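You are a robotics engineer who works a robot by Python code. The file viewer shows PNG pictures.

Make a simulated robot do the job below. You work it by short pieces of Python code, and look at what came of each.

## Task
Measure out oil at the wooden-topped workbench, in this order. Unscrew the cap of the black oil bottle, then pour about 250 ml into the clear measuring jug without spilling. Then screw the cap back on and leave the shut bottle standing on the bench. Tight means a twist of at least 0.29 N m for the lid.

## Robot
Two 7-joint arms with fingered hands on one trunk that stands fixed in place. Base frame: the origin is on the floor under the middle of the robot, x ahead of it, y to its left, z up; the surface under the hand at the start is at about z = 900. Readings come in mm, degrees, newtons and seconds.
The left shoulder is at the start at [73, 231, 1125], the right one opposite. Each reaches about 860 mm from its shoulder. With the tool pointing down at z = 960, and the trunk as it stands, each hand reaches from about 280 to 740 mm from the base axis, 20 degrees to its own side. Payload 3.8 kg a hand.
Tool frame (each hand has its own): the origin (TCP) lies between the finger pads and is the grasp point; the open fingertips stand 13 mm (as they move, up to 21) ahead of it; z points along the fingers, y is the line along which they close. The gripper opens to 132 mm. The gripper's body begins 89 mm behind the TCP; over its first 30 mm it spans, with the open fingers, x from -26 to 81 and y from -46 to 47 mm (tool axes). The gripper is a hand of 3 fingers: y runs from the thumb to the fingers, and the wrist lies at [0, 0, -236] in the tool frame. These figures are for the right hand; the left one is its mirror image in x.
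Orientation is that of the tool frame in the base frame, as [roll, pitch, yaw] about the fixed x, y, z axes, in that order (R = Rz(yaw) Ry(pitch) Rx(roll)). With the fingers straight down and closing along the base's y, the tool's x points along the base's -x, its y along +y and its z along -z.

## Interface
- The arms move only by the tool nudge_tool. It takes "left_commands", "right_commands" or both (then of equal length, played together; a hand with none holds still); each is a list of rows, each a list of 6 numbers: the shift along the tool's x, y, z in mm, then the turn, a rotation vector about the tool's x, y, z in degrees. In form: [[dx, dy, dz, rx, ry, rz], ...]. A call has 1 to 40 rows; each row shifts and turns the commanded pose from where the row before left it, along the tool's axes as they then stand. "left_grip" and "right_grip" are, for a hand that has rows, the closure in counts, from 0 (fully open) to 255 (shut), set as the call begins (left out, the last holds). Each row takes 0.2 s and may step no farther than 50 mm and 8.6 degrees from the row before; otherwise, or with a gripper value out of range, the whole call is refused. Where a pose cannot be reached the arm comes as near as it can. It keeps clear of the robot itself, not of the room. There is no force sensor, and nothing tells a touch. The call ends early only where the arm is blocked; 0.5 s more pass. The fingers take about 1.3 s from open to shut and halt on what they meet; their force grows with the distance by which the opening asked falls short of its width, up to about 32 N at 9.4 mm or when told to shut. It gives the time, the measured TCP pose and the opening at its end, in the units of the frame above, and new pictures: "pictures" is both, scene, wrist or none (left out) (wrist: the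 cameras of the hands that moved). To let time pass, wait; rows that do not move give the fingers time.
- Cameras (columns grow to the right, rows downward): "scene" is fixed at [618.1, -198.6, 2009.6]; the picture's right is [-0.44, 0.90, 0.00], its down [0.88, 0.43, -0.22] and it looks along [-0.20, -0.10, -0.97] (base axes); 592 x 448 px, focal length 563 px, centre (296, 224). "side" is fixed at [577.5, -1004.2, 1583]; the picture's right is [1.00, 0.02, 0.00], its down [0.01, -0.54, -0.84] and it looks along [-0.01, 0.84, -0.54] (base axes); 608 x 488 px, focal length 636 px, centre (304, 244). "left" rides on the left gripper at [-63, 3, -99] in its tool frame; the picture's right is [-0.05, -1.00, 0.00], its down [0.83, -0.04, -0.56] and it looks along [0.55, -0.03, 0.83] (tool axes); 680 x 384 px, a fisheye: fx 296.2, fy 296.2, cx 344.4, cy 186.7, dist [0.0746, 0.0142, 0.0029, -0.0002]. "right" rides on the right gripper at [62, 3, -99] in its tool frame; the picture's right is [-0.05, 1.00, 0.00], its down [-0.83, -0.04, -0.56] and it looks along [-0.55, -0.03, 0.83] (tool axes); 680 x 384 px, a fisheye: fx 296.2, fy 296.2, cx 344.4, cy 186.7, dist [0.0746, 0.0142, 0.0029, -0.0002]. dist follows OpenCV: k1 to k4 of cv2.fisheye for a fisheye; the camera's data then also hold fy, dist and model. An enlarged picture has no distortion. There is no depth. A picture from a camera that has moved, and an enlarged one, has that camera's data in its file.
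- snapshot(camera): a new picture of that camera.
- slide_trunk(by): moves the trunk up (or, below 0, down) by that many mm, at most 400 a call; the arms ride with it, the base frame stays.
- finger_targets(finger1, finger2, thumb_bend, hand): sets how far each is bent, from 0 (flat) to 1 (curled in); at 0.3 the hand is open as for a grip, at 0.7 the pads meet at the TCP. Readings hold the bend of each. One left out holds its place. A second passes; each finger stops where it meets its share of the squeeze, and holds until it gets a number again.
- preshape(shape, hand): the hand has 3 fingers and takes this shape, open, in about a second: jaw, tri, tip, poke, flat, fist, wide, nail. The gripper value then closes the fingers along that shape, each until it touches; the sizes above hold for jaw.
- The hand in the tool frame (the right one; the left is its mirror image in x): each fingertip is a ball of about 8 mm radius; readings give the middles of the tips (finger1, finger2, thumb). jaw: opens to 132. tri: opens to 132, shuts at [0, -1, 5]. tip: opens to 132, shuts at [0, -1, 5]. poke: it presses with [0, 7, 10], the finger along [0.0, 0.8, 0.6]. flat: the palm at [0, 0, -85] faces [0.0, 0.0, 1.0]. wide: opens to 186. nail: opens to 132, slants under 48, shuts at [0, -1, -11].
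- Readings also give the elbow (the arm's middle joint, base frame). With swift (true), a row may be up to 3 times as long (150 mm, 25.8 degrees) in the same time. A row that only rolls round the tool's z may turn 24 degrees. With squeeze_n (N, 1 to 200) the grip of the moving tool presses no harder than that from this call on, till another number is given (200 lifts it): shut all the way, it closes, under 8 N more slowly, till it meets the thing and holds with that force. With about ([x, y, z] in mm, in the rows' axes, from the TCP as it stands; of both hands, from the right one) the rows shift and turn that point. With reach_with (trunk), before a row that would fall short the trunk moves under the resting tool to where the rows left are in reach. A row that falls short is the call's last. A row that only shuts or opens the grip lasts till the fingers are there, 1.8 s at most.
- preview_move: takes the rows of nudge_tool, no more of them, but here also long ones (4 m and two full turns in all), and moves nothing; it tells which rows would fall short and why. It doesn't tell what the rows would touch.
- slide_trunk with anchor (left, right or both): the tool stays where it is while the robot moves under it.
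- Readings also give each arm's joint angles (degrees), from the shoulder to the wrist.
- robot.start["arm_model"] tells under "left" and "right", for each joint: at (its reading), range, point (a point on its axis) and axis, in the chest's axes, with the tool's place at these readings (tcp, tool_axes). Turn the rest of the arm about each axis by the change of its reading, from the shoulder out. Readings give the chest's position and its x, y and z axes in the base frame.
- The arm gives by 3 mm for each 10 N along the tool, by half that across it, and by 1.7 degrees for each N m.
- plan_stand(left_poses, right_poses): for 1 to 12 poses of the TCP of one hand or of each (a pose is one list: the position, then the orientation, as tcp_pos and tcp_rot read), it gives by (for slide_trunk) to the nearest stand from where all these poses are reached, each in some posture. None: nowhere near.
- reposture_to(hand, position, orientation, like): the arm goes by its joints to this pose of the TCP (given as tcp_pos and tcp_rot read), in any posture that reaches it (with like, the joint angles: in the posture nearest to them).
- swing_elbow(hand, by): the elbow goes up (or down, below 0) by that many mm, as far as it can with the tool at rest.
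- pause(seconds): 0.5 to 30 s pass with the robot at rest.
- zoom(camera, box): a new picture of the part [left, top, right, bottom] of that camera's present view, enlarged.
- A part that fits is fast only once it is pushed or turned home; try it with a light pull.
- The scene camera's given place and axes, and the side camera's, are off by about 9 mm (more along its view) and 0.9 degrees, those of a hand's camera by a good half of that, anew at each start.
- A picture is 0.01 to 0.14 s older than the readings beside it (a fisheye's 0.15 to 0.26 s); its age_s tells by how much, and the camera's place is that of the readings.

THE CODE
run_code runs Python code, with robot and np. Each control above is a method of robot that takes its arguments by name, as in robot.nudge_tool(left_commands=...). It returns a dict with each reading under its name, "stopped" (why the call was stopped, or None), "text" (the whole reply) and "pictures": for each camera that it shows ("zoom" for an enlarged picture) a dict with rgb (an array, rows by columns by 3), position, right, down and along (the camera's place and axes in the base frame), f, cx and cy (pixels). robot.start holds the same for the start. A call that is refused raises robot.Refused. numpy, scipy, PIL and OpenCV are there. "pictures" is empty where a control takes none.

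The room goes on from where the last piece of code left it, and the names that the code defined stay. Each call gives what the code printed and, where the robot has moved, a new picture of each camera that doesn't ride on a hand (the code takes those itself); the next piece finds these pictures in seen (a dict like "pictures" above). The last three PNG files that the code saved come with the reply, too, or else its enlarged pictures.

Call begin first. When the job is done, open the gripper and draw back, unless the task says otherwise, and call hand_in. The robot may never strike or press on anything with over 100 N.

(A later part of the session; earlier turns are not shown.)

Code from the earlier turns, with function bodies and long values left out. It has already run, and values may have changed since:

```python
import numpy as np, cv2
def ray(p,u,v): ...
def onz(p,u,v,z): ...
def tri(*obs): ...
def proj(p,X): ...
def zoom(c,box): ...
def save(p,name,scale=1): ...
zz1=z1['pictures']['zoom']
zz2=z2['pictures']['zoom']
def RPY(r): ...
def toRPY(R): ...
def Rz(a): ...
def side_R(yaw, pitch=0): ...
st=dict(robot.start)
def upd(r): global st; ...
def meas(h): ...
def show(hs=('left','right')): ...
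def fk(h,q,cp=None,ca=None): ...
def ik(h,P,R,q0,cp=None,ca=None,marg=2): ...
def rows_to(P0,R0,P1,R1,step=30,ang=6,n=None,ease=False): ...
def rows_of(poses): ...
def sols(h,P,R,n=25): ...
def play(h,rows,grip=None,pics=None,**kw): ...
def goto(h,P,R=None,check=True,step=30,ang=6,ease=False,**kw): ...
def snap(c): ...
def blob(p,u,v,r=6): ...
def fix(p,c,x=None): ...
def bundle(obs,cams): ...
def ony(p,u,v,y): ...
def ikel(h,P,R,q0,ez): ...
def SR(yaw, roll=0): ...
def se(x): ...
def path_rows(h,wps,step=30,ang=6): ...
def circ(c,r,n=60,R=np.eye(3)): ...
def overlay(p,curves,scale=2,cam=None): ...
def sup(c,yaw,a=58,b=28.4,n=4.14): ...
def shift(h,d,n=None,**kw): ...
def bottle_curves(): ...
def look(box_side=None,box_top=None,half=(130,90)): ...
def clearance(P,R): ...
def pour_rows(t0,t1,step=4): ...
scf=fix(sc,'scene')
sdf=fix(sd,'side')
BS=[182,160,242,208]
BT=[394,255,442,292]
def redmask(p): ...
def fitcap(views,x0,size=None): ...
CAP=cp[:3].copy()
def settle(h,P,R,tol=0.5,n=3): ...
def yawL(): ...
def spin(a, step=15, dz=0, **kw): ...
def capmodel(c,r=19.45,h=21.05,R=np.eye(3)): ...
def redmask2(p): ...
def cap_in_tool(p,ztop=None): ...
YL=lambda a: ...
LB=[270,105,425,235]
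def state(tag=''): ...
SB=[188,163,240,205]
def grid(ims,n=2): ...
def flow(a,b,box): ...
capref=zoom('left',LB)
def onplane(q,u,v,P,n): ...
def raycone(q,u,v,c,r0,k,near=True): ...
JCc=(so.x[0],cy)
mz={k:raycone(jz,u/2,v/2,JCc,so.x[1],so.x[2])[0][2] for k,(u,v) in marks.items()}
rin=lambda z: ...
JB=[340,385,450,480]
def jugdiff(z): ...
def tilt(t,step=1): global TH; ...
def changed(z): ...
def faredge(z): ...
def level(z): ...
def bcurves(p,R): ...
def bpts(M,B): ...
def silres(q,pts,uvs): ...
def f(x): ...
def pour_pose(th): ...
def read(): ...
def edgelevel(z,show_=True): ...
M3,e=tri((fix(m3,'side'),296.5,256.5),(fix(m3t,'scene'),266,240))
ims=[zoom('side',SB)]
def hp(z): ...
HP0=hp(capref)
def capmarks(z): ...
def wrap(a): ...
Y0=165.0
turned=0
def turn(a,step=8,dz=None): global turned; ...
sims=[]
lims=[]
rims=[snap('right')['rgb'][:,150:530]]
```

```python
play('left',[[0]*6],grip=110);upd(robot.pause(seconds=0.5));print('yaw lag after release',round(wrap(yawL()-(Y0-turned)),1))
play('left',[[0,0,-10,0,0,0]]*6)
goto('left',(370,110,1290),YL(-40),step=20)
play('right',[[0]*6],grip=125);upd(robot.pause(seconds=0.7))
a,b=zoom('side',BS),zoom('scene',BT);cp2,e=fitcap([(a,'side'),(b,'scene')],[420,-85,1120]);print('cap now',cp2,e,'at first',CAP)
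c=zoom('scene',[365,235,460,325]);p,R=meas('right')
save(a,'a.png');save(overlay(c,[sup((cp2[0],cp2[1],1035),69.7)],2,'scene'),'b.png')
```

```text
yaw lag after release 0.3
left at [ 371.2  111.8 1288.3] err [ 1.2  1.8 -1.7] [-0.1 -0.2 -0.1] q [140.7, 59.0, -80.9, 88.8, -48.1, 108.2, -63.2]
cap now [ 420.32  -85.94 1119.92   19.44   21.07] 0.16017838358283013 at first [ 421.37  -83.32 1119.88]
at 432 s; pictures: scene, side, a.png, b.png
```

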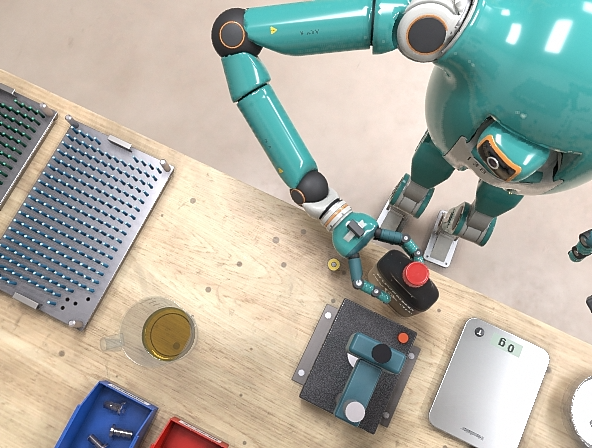

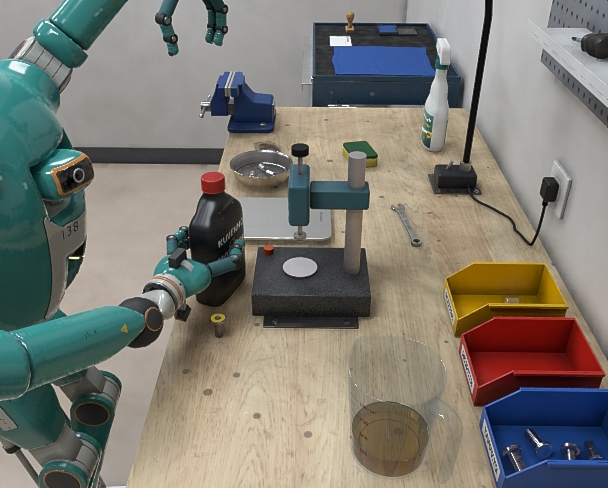

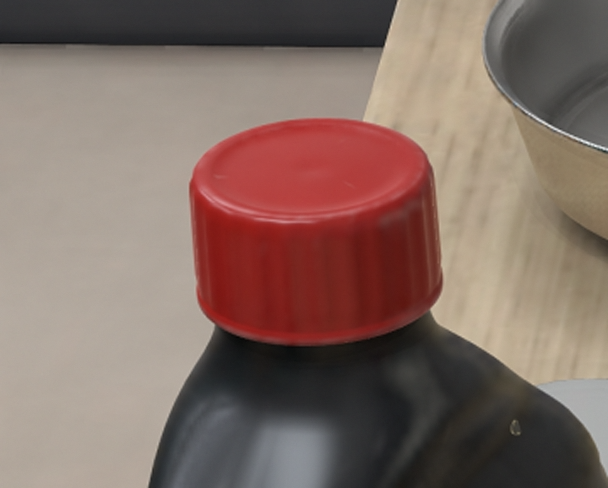

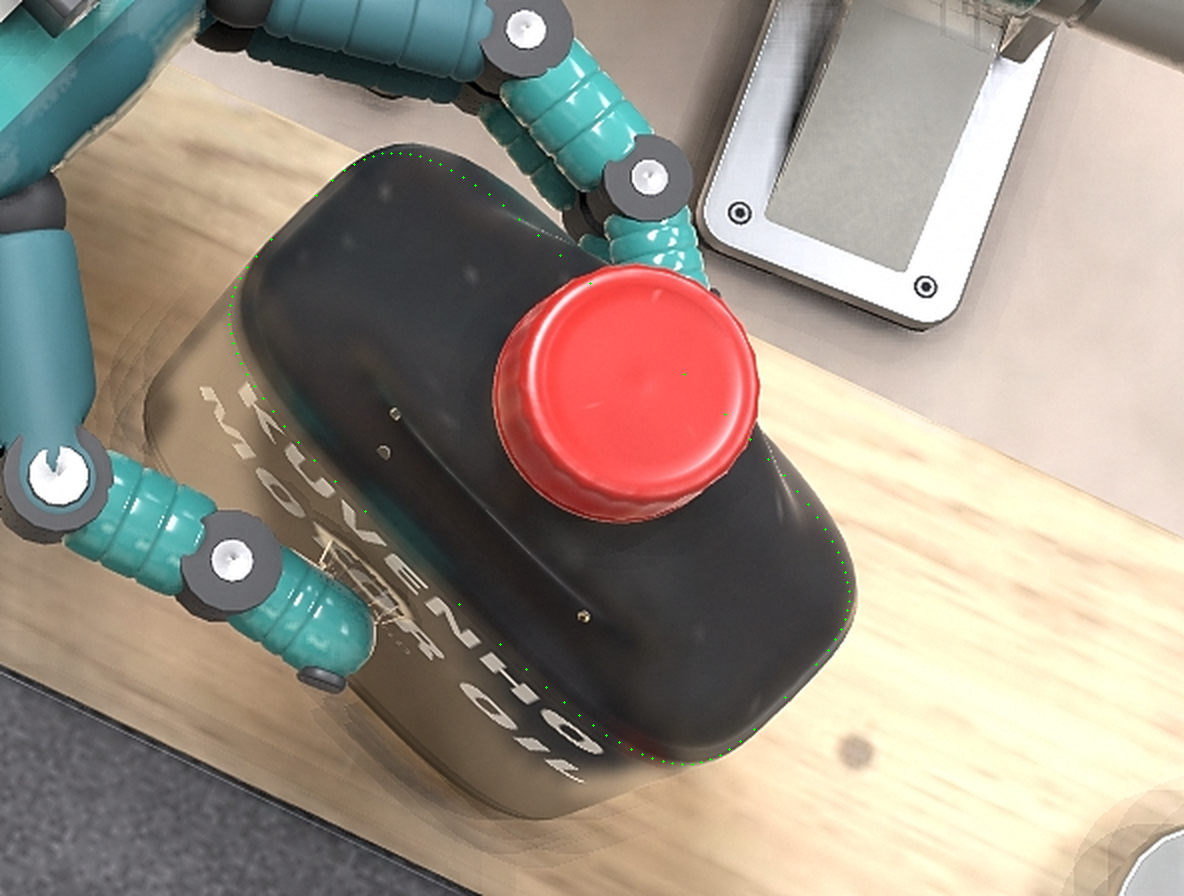

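```python
play('right',[[0]*6],grip=255);upd(robot.pause(seconds=0.7));p,R=meas('right');Z3=p[2];print(p,st['right_finger_gap']);pr0=snap('right')
goto('right',p+[0,0,70],SR(69.7),step=8,ang=3,ease=True)
goto('right',(450,-210,1080),SR(70),step=12,ang=3,ease=True)
goto('right',(505,-260,1070),SR(72),step=12,ang=3,ease=True)
r=upd(robot.slide_trunk(by=-80,anchor='right'));show()
print(robot.preview_move(right_commands=path_rows('right',[((564,-261,1050),SR(85)),((564,-261,1006),SR(85)),((564,-261,1170),SR(85))]))['text'])
```

```text
[ 417.4  -88.3 1007.5] 51.3
right at [ 415.1  -89.3 1076.9] err [-2.3 -1.  -0.6] [-0.2 -0.5  0.4] q [55.7, 85.6, -61.6, 128.5, 41.0, 19.9, -55.2]
right at [ 450.1 -209.1 1080. ] err [0.1 0.9 0. ] [ 0.1  0.2 -0.1] q [59.7, 95.4, -71.4, 111.5, 28.9, 45.2, -38.6]
right at [ 505.8 -259.9 1070.9] err [0.8 0.1 0.9] [ 0.   0.3 -0.1] q [63.0, 87.9, -72.7, 90.9, 20.6, 57.9, -28.1]
t 444.6 stopped None chest [36.3, 0.9, 1090.3] [0.9064, 0.0, -0.4224]
left [370.5, 110.5, 1210.5] [179.8, -0.6, 139.8] gap 74.2 bend [0.47, 0.47, 0.48] 
   q [148.3, 61.3, -67.0, 95.4, -48.6, 115.1, -50.3] elbow [303.4, 362.0, 1303.2]
right [505.6, -260.1, 1071.5] [-50.9, 89.8, 21.3] gap 51.3 bend [0.54, 0.54, 0.55] 
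   q [73.7, 105.7, -63.5, 103.3, 24.2, 56.4, -22.7] elbow [153.9, -543.7, 1160.9]
every row is in reach
right fingertips at the last pose, as now bent (base frame): [[531.0, -253.0, 1157.0], [531.0, -253.0, 1181.0], [597.0, -260.0, 1168.0]]
at 445 s; pictures: scene, side
```

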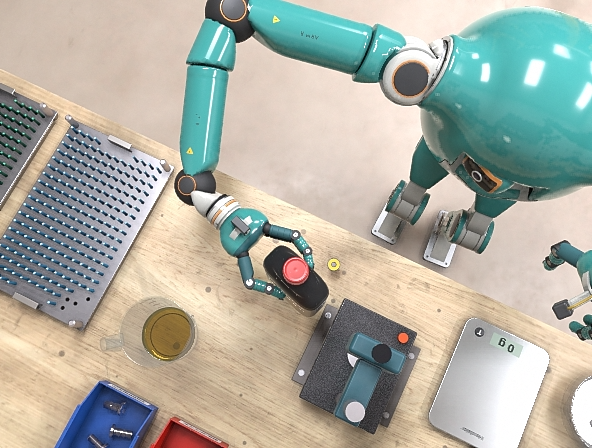

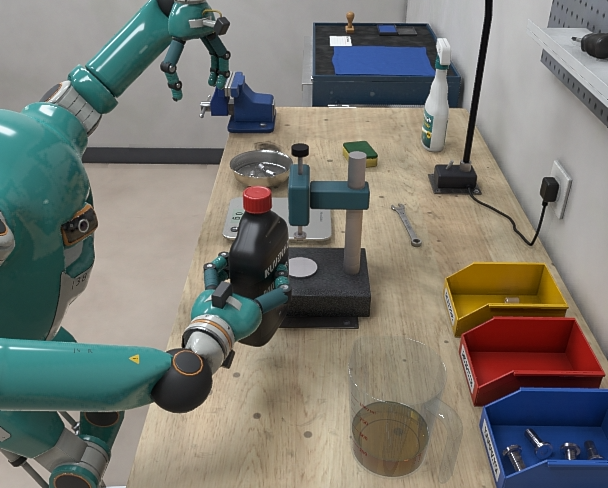

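```python
goto('right',(563,-262,1060),SR(85),step=10,ang=3,ease=True)
goto('right',(563,-262,1020),SR(85),step=8,ang=3);upd(robot.pause(seconds=0.5));show(['right'])
p,R=meas('right')
def capviews(c):
    u,v=proj(sdf,c-[0,0,10])[0];a=zoom('side',[int(u-30),int(v-24),int(u+30),int(v+24)])
    u,v=proj(scf,c)[0];b=zoom('scene',[int(u-24),int(v-18),int(u+24),int(v+18)]);return a,b
c0=p+R@[-112,0,4];a,b=capviews(c0);cp3,e=fitcap([(a,'side'),(b,'scene')],c0);print(cp3,e,R.T@(cp3[:3]-p))
pr2=snap('right');save(np.hstack([pr0['rgb'][:,150:530],pr2['rgb'][:,150:530]]),'c.png');save(zoom('scene',[100,230,360,400]),'b.png',1.5)
```

```text
right at [ 561.6 -261.  1059. ] err [-1.4  1.  -1. ] [0.1 0.2 0. ] q [82.6, 85.4, -63.6, 74.5, 7.9, 75.8, -8.8]
right at [ 564.5 -262.2 1021.5] err [ 1.5 -0.2  1.5] [ 0.2  0.2 -0.3] q [79.3, 82.5, -63.8, 72.1, 7.4, 76.6, -12.7]
t 448.6 stopped None chest [36.2, 0.9, 1090.3] [0.9065, 0.0, -0.4223]
right [564.4, -262.2, 1021.3] [63.7, 89.8, 148.6] gap 51.3 bend [0.54, 0.54, 0.54] 
   q [79.3, 82.5, -63.8, 72.0, 7.4, 76.7, -12.7] elbow [251.9, -510.0, 1081.0]
[ 565.06 -259.37 1132.77   19.5    20.91] 0.15429512723840835 [-111.47   -0.05    3.05]
at 449 s; pictures: scene, side, c.png, b.png
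```

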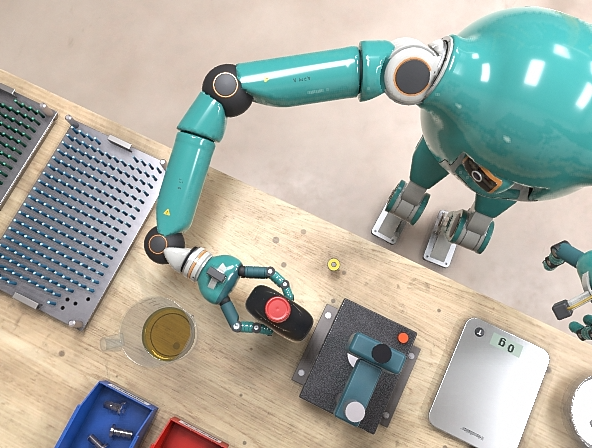

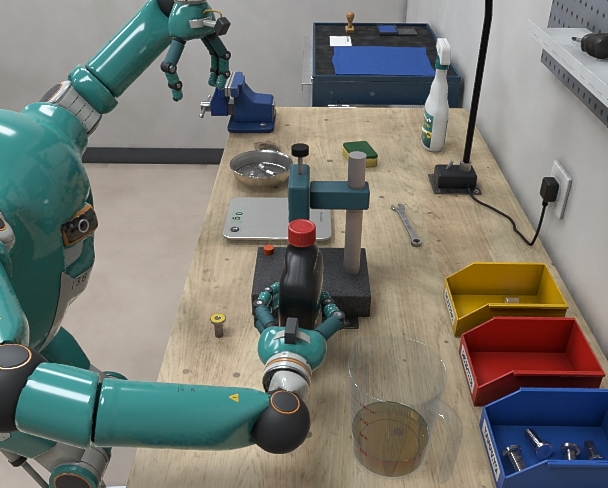

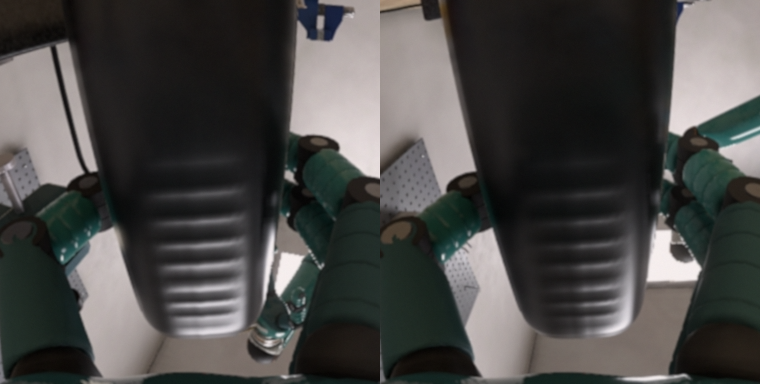

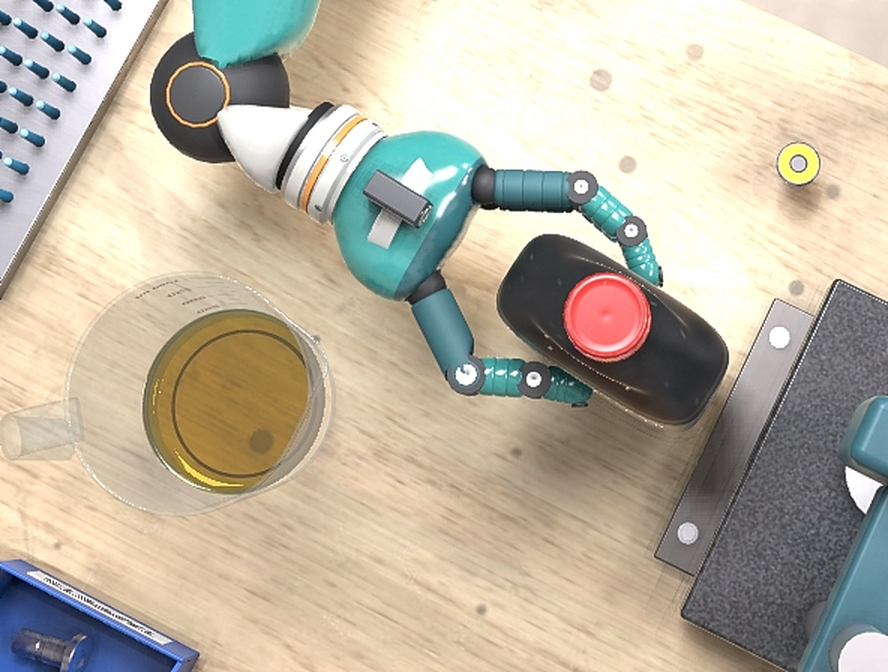

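```python
shift('right',(0,0,-12.9),n=7);upd(robot.pause(seconds=0.5))
play('right',[[0]*6],grip=130);upd(robot.pause(seconds=0.5))
play('right',[[0]*6],grip=60);upd(robot.pause(seconds=0.5))
a,b=capviews(np.array([565,-259,1120.]));print(fitcap([(a,'side'),(b,'scene')],[565,-259,1120]))
p,R=meas('right')
goto('right',p+[0,0,100]-15*R[:,2],R,step=12)
goto('right',p+[0,0,175]-40*R[:,2],R,step=15)
goto('right',(470,-400,1240),SR(60),step=20,ang=4,grip=0)
play('left',[[0]*6],grip=0);upd(robot.pause(seconds=1));show()
```

```text
(array([ 563.79, -258.13, 1120.14,   19.51,   20.85]), np.float64(0.14099462310657052))
right at [ 562.9 -277.2 1104.9] err [-0.  -0.6 -1.2] [ 0.  -0.   0.1] q [85.3, 86.8, -59.9, 71.6, 6.0, 78.6, -2.0]
right at [ 561.4 -298.1 1184.9] err [0.8 3.4 3.9] [-0.   0.   0.3] q [95.8, 88.6, -61.0, 65.6, 4.9, 83.5, 8.0]
right at [ 469.  -403.2 1236.9] err [-1.  -3.2 -3.1] [ 0.1  0.3 -0.2] q [85.9, 125.7, -64.1, 90.1, 23.6, 69.0, 1.4]
t 463.1 stopped None chest [36.0, -0.4, 1088.1] [0.9039, 0.0, -0.4277]
left [370.6, 110.5, 1210.5] [179.9, -0.6, 139.7] gap 131.2 bend [0.3, 0.3, 0.3] 
   q [148.8, 61.2, -66.8, 94.8, -48.5, 115.6, -50.2] elbow [302.4, 360.9, 1302.9]
right [469.2, -402.9, 1237.1] [93.2, 89.9, 153.3] gap 131.2 bend [0.3, 0.3, 0.3] 
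   q [85.9, 125.6, -64.1, 90.0, 23.6, 69.1, 1.5] elbow [61.8, -531.1, 1219.1]
at 463 s; pictures: scene, side, 661_zoom.png, 662_zoom.png
```

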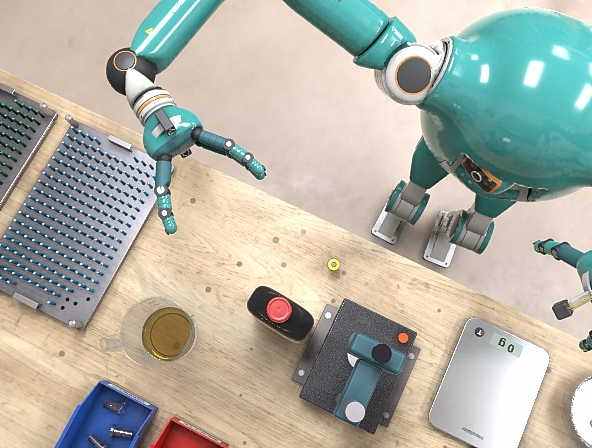

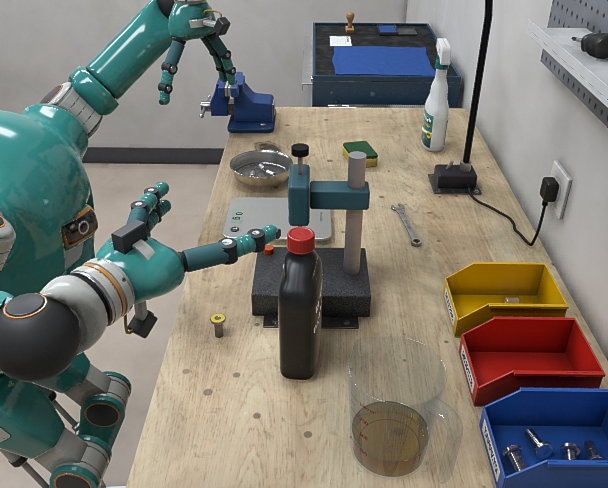

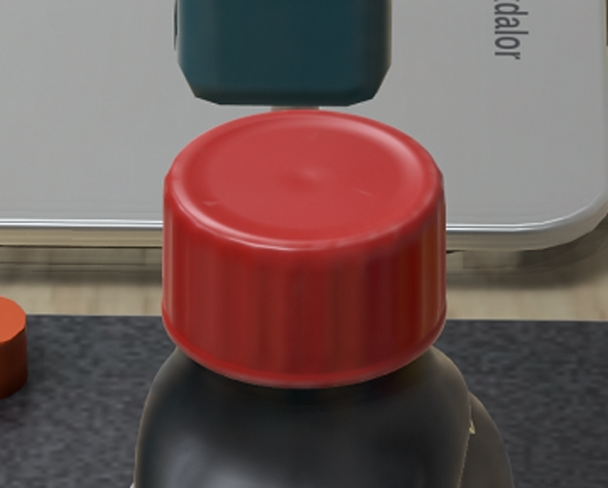

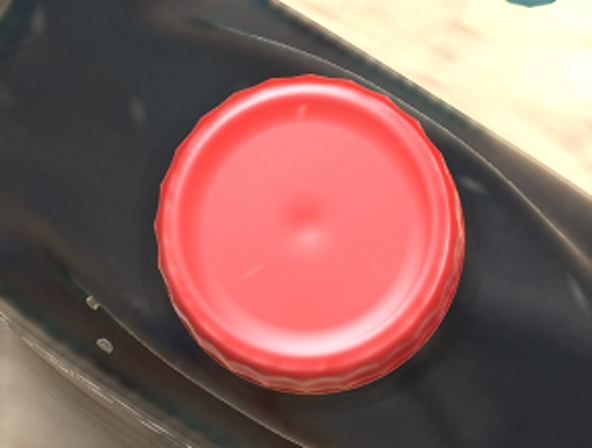

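```python
z=zoom('side',JB);print(edgelevel(z))
save(overlay(z,[circ((*JCc,mz[250]),rin(mz[250]),90)],2,'side'),'a.png')
b=zoom('scene',[80,240,360,400]);save(grid([zz2,b],1),'b.png',1.4)
a=zoom('side',[250,210,480,488]);save(grid([zz1,a]),'c.png',1.2)
```

```text
{'far': (np.float64(933.2), 251.7, 23.5), 'near': (np.float64(933.7), 255.7, 7.6)}
at 463 s; pictures: a.png, b.png, c.png
```

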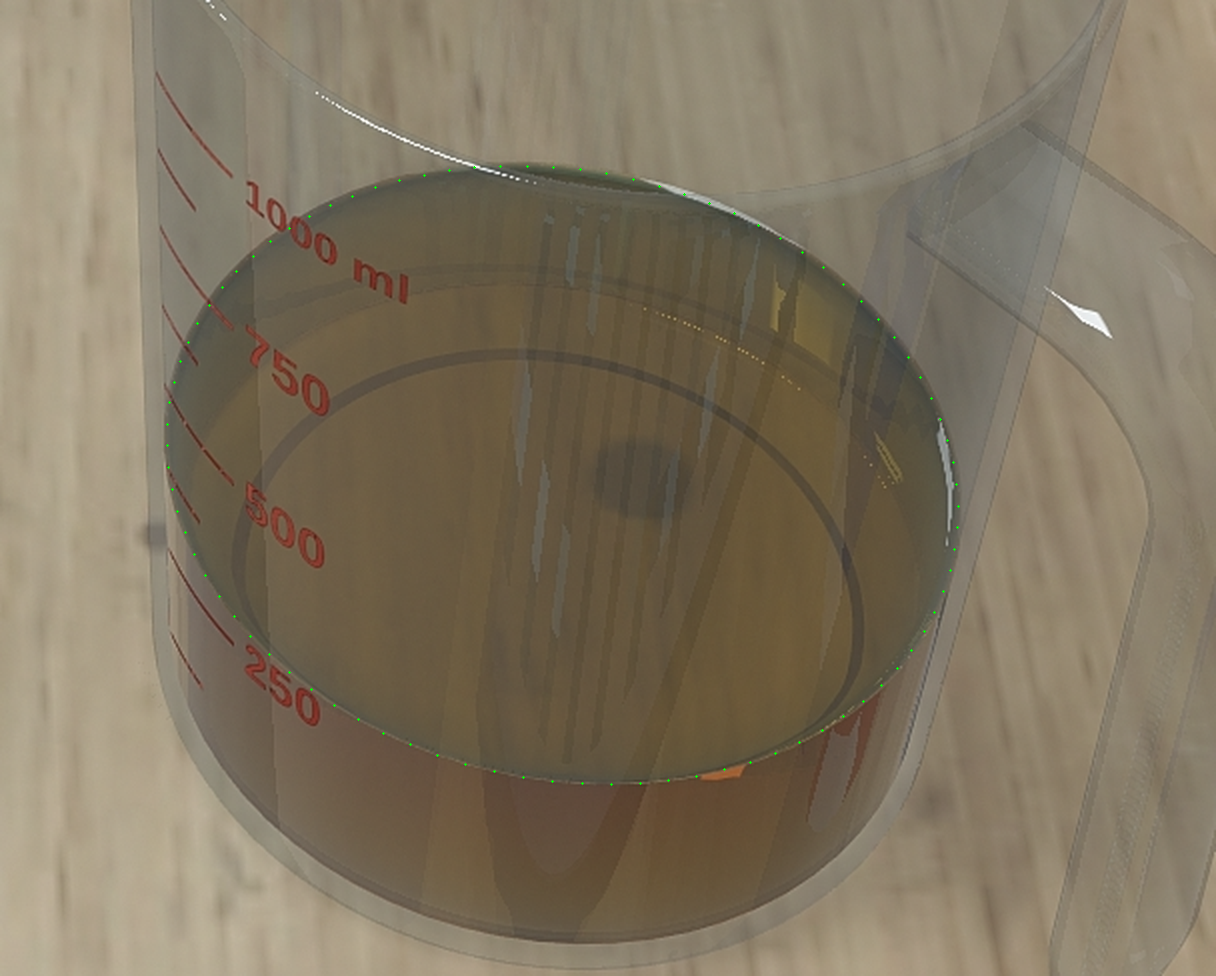

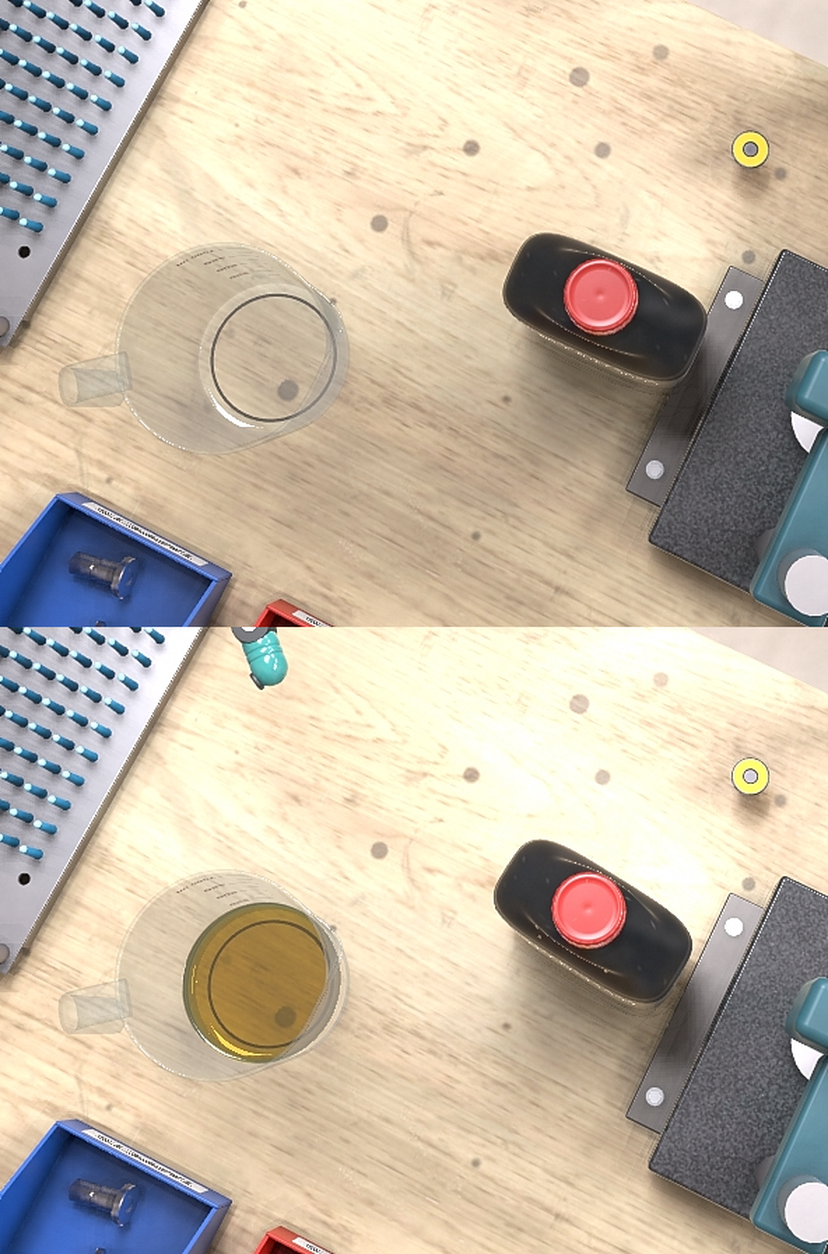

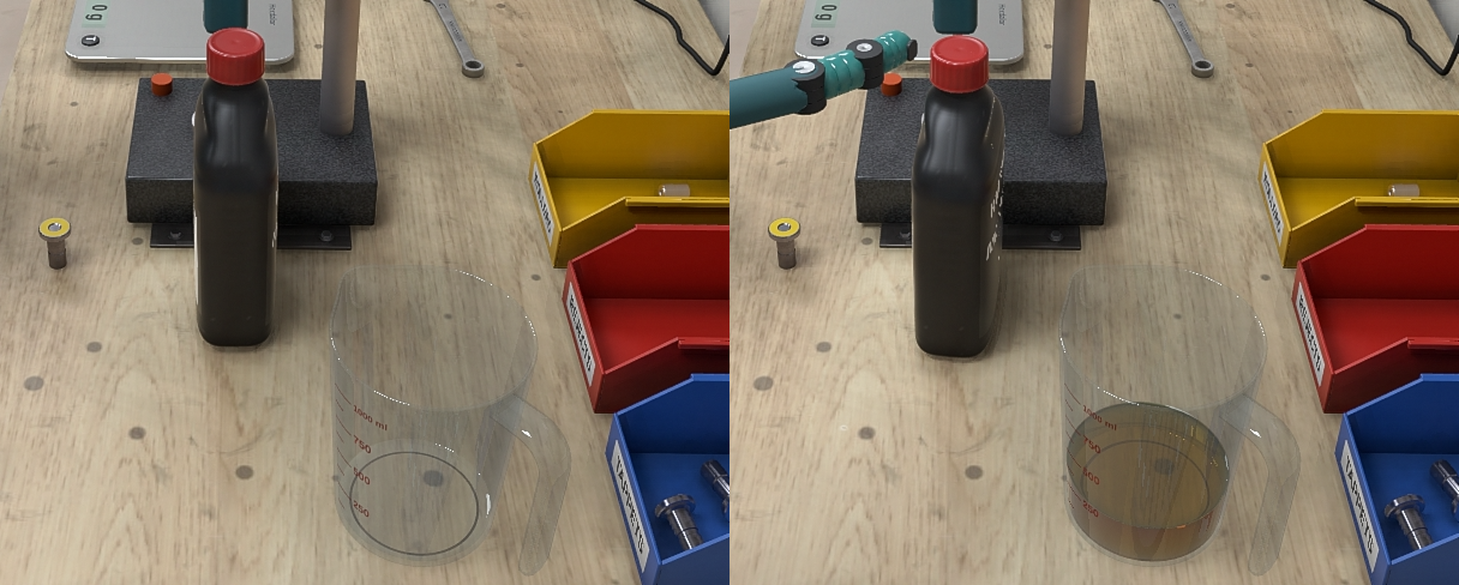

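```python
save(zoom('side',[190,365,280,437]),'a.png',1.5)
```

```text
at 463 s; pictures: a.png
```

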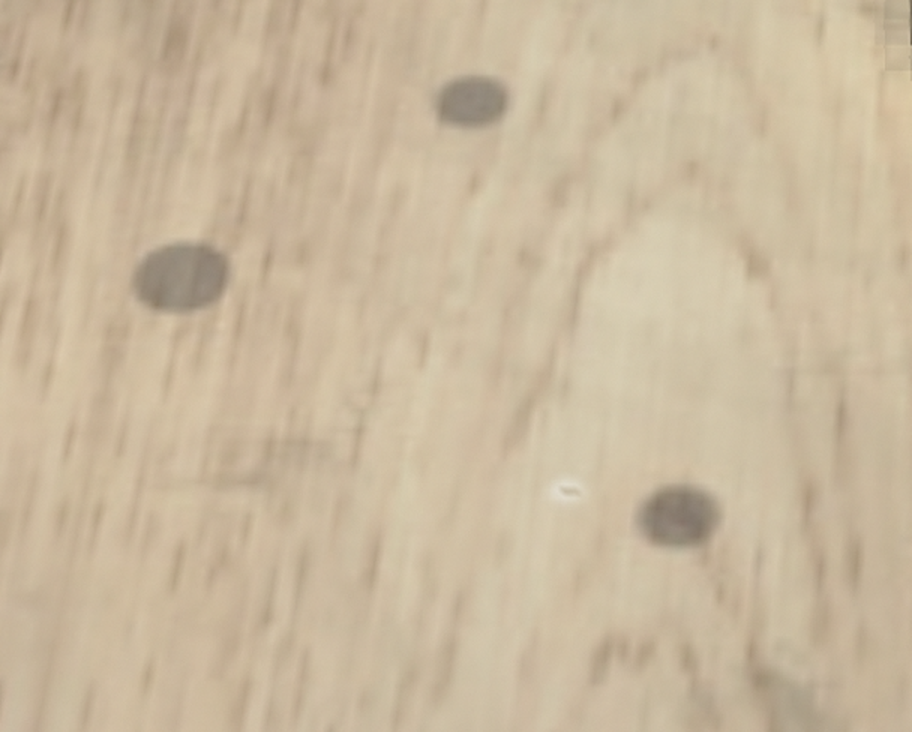

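Request:
hand_in()

```text
Handed in.
```

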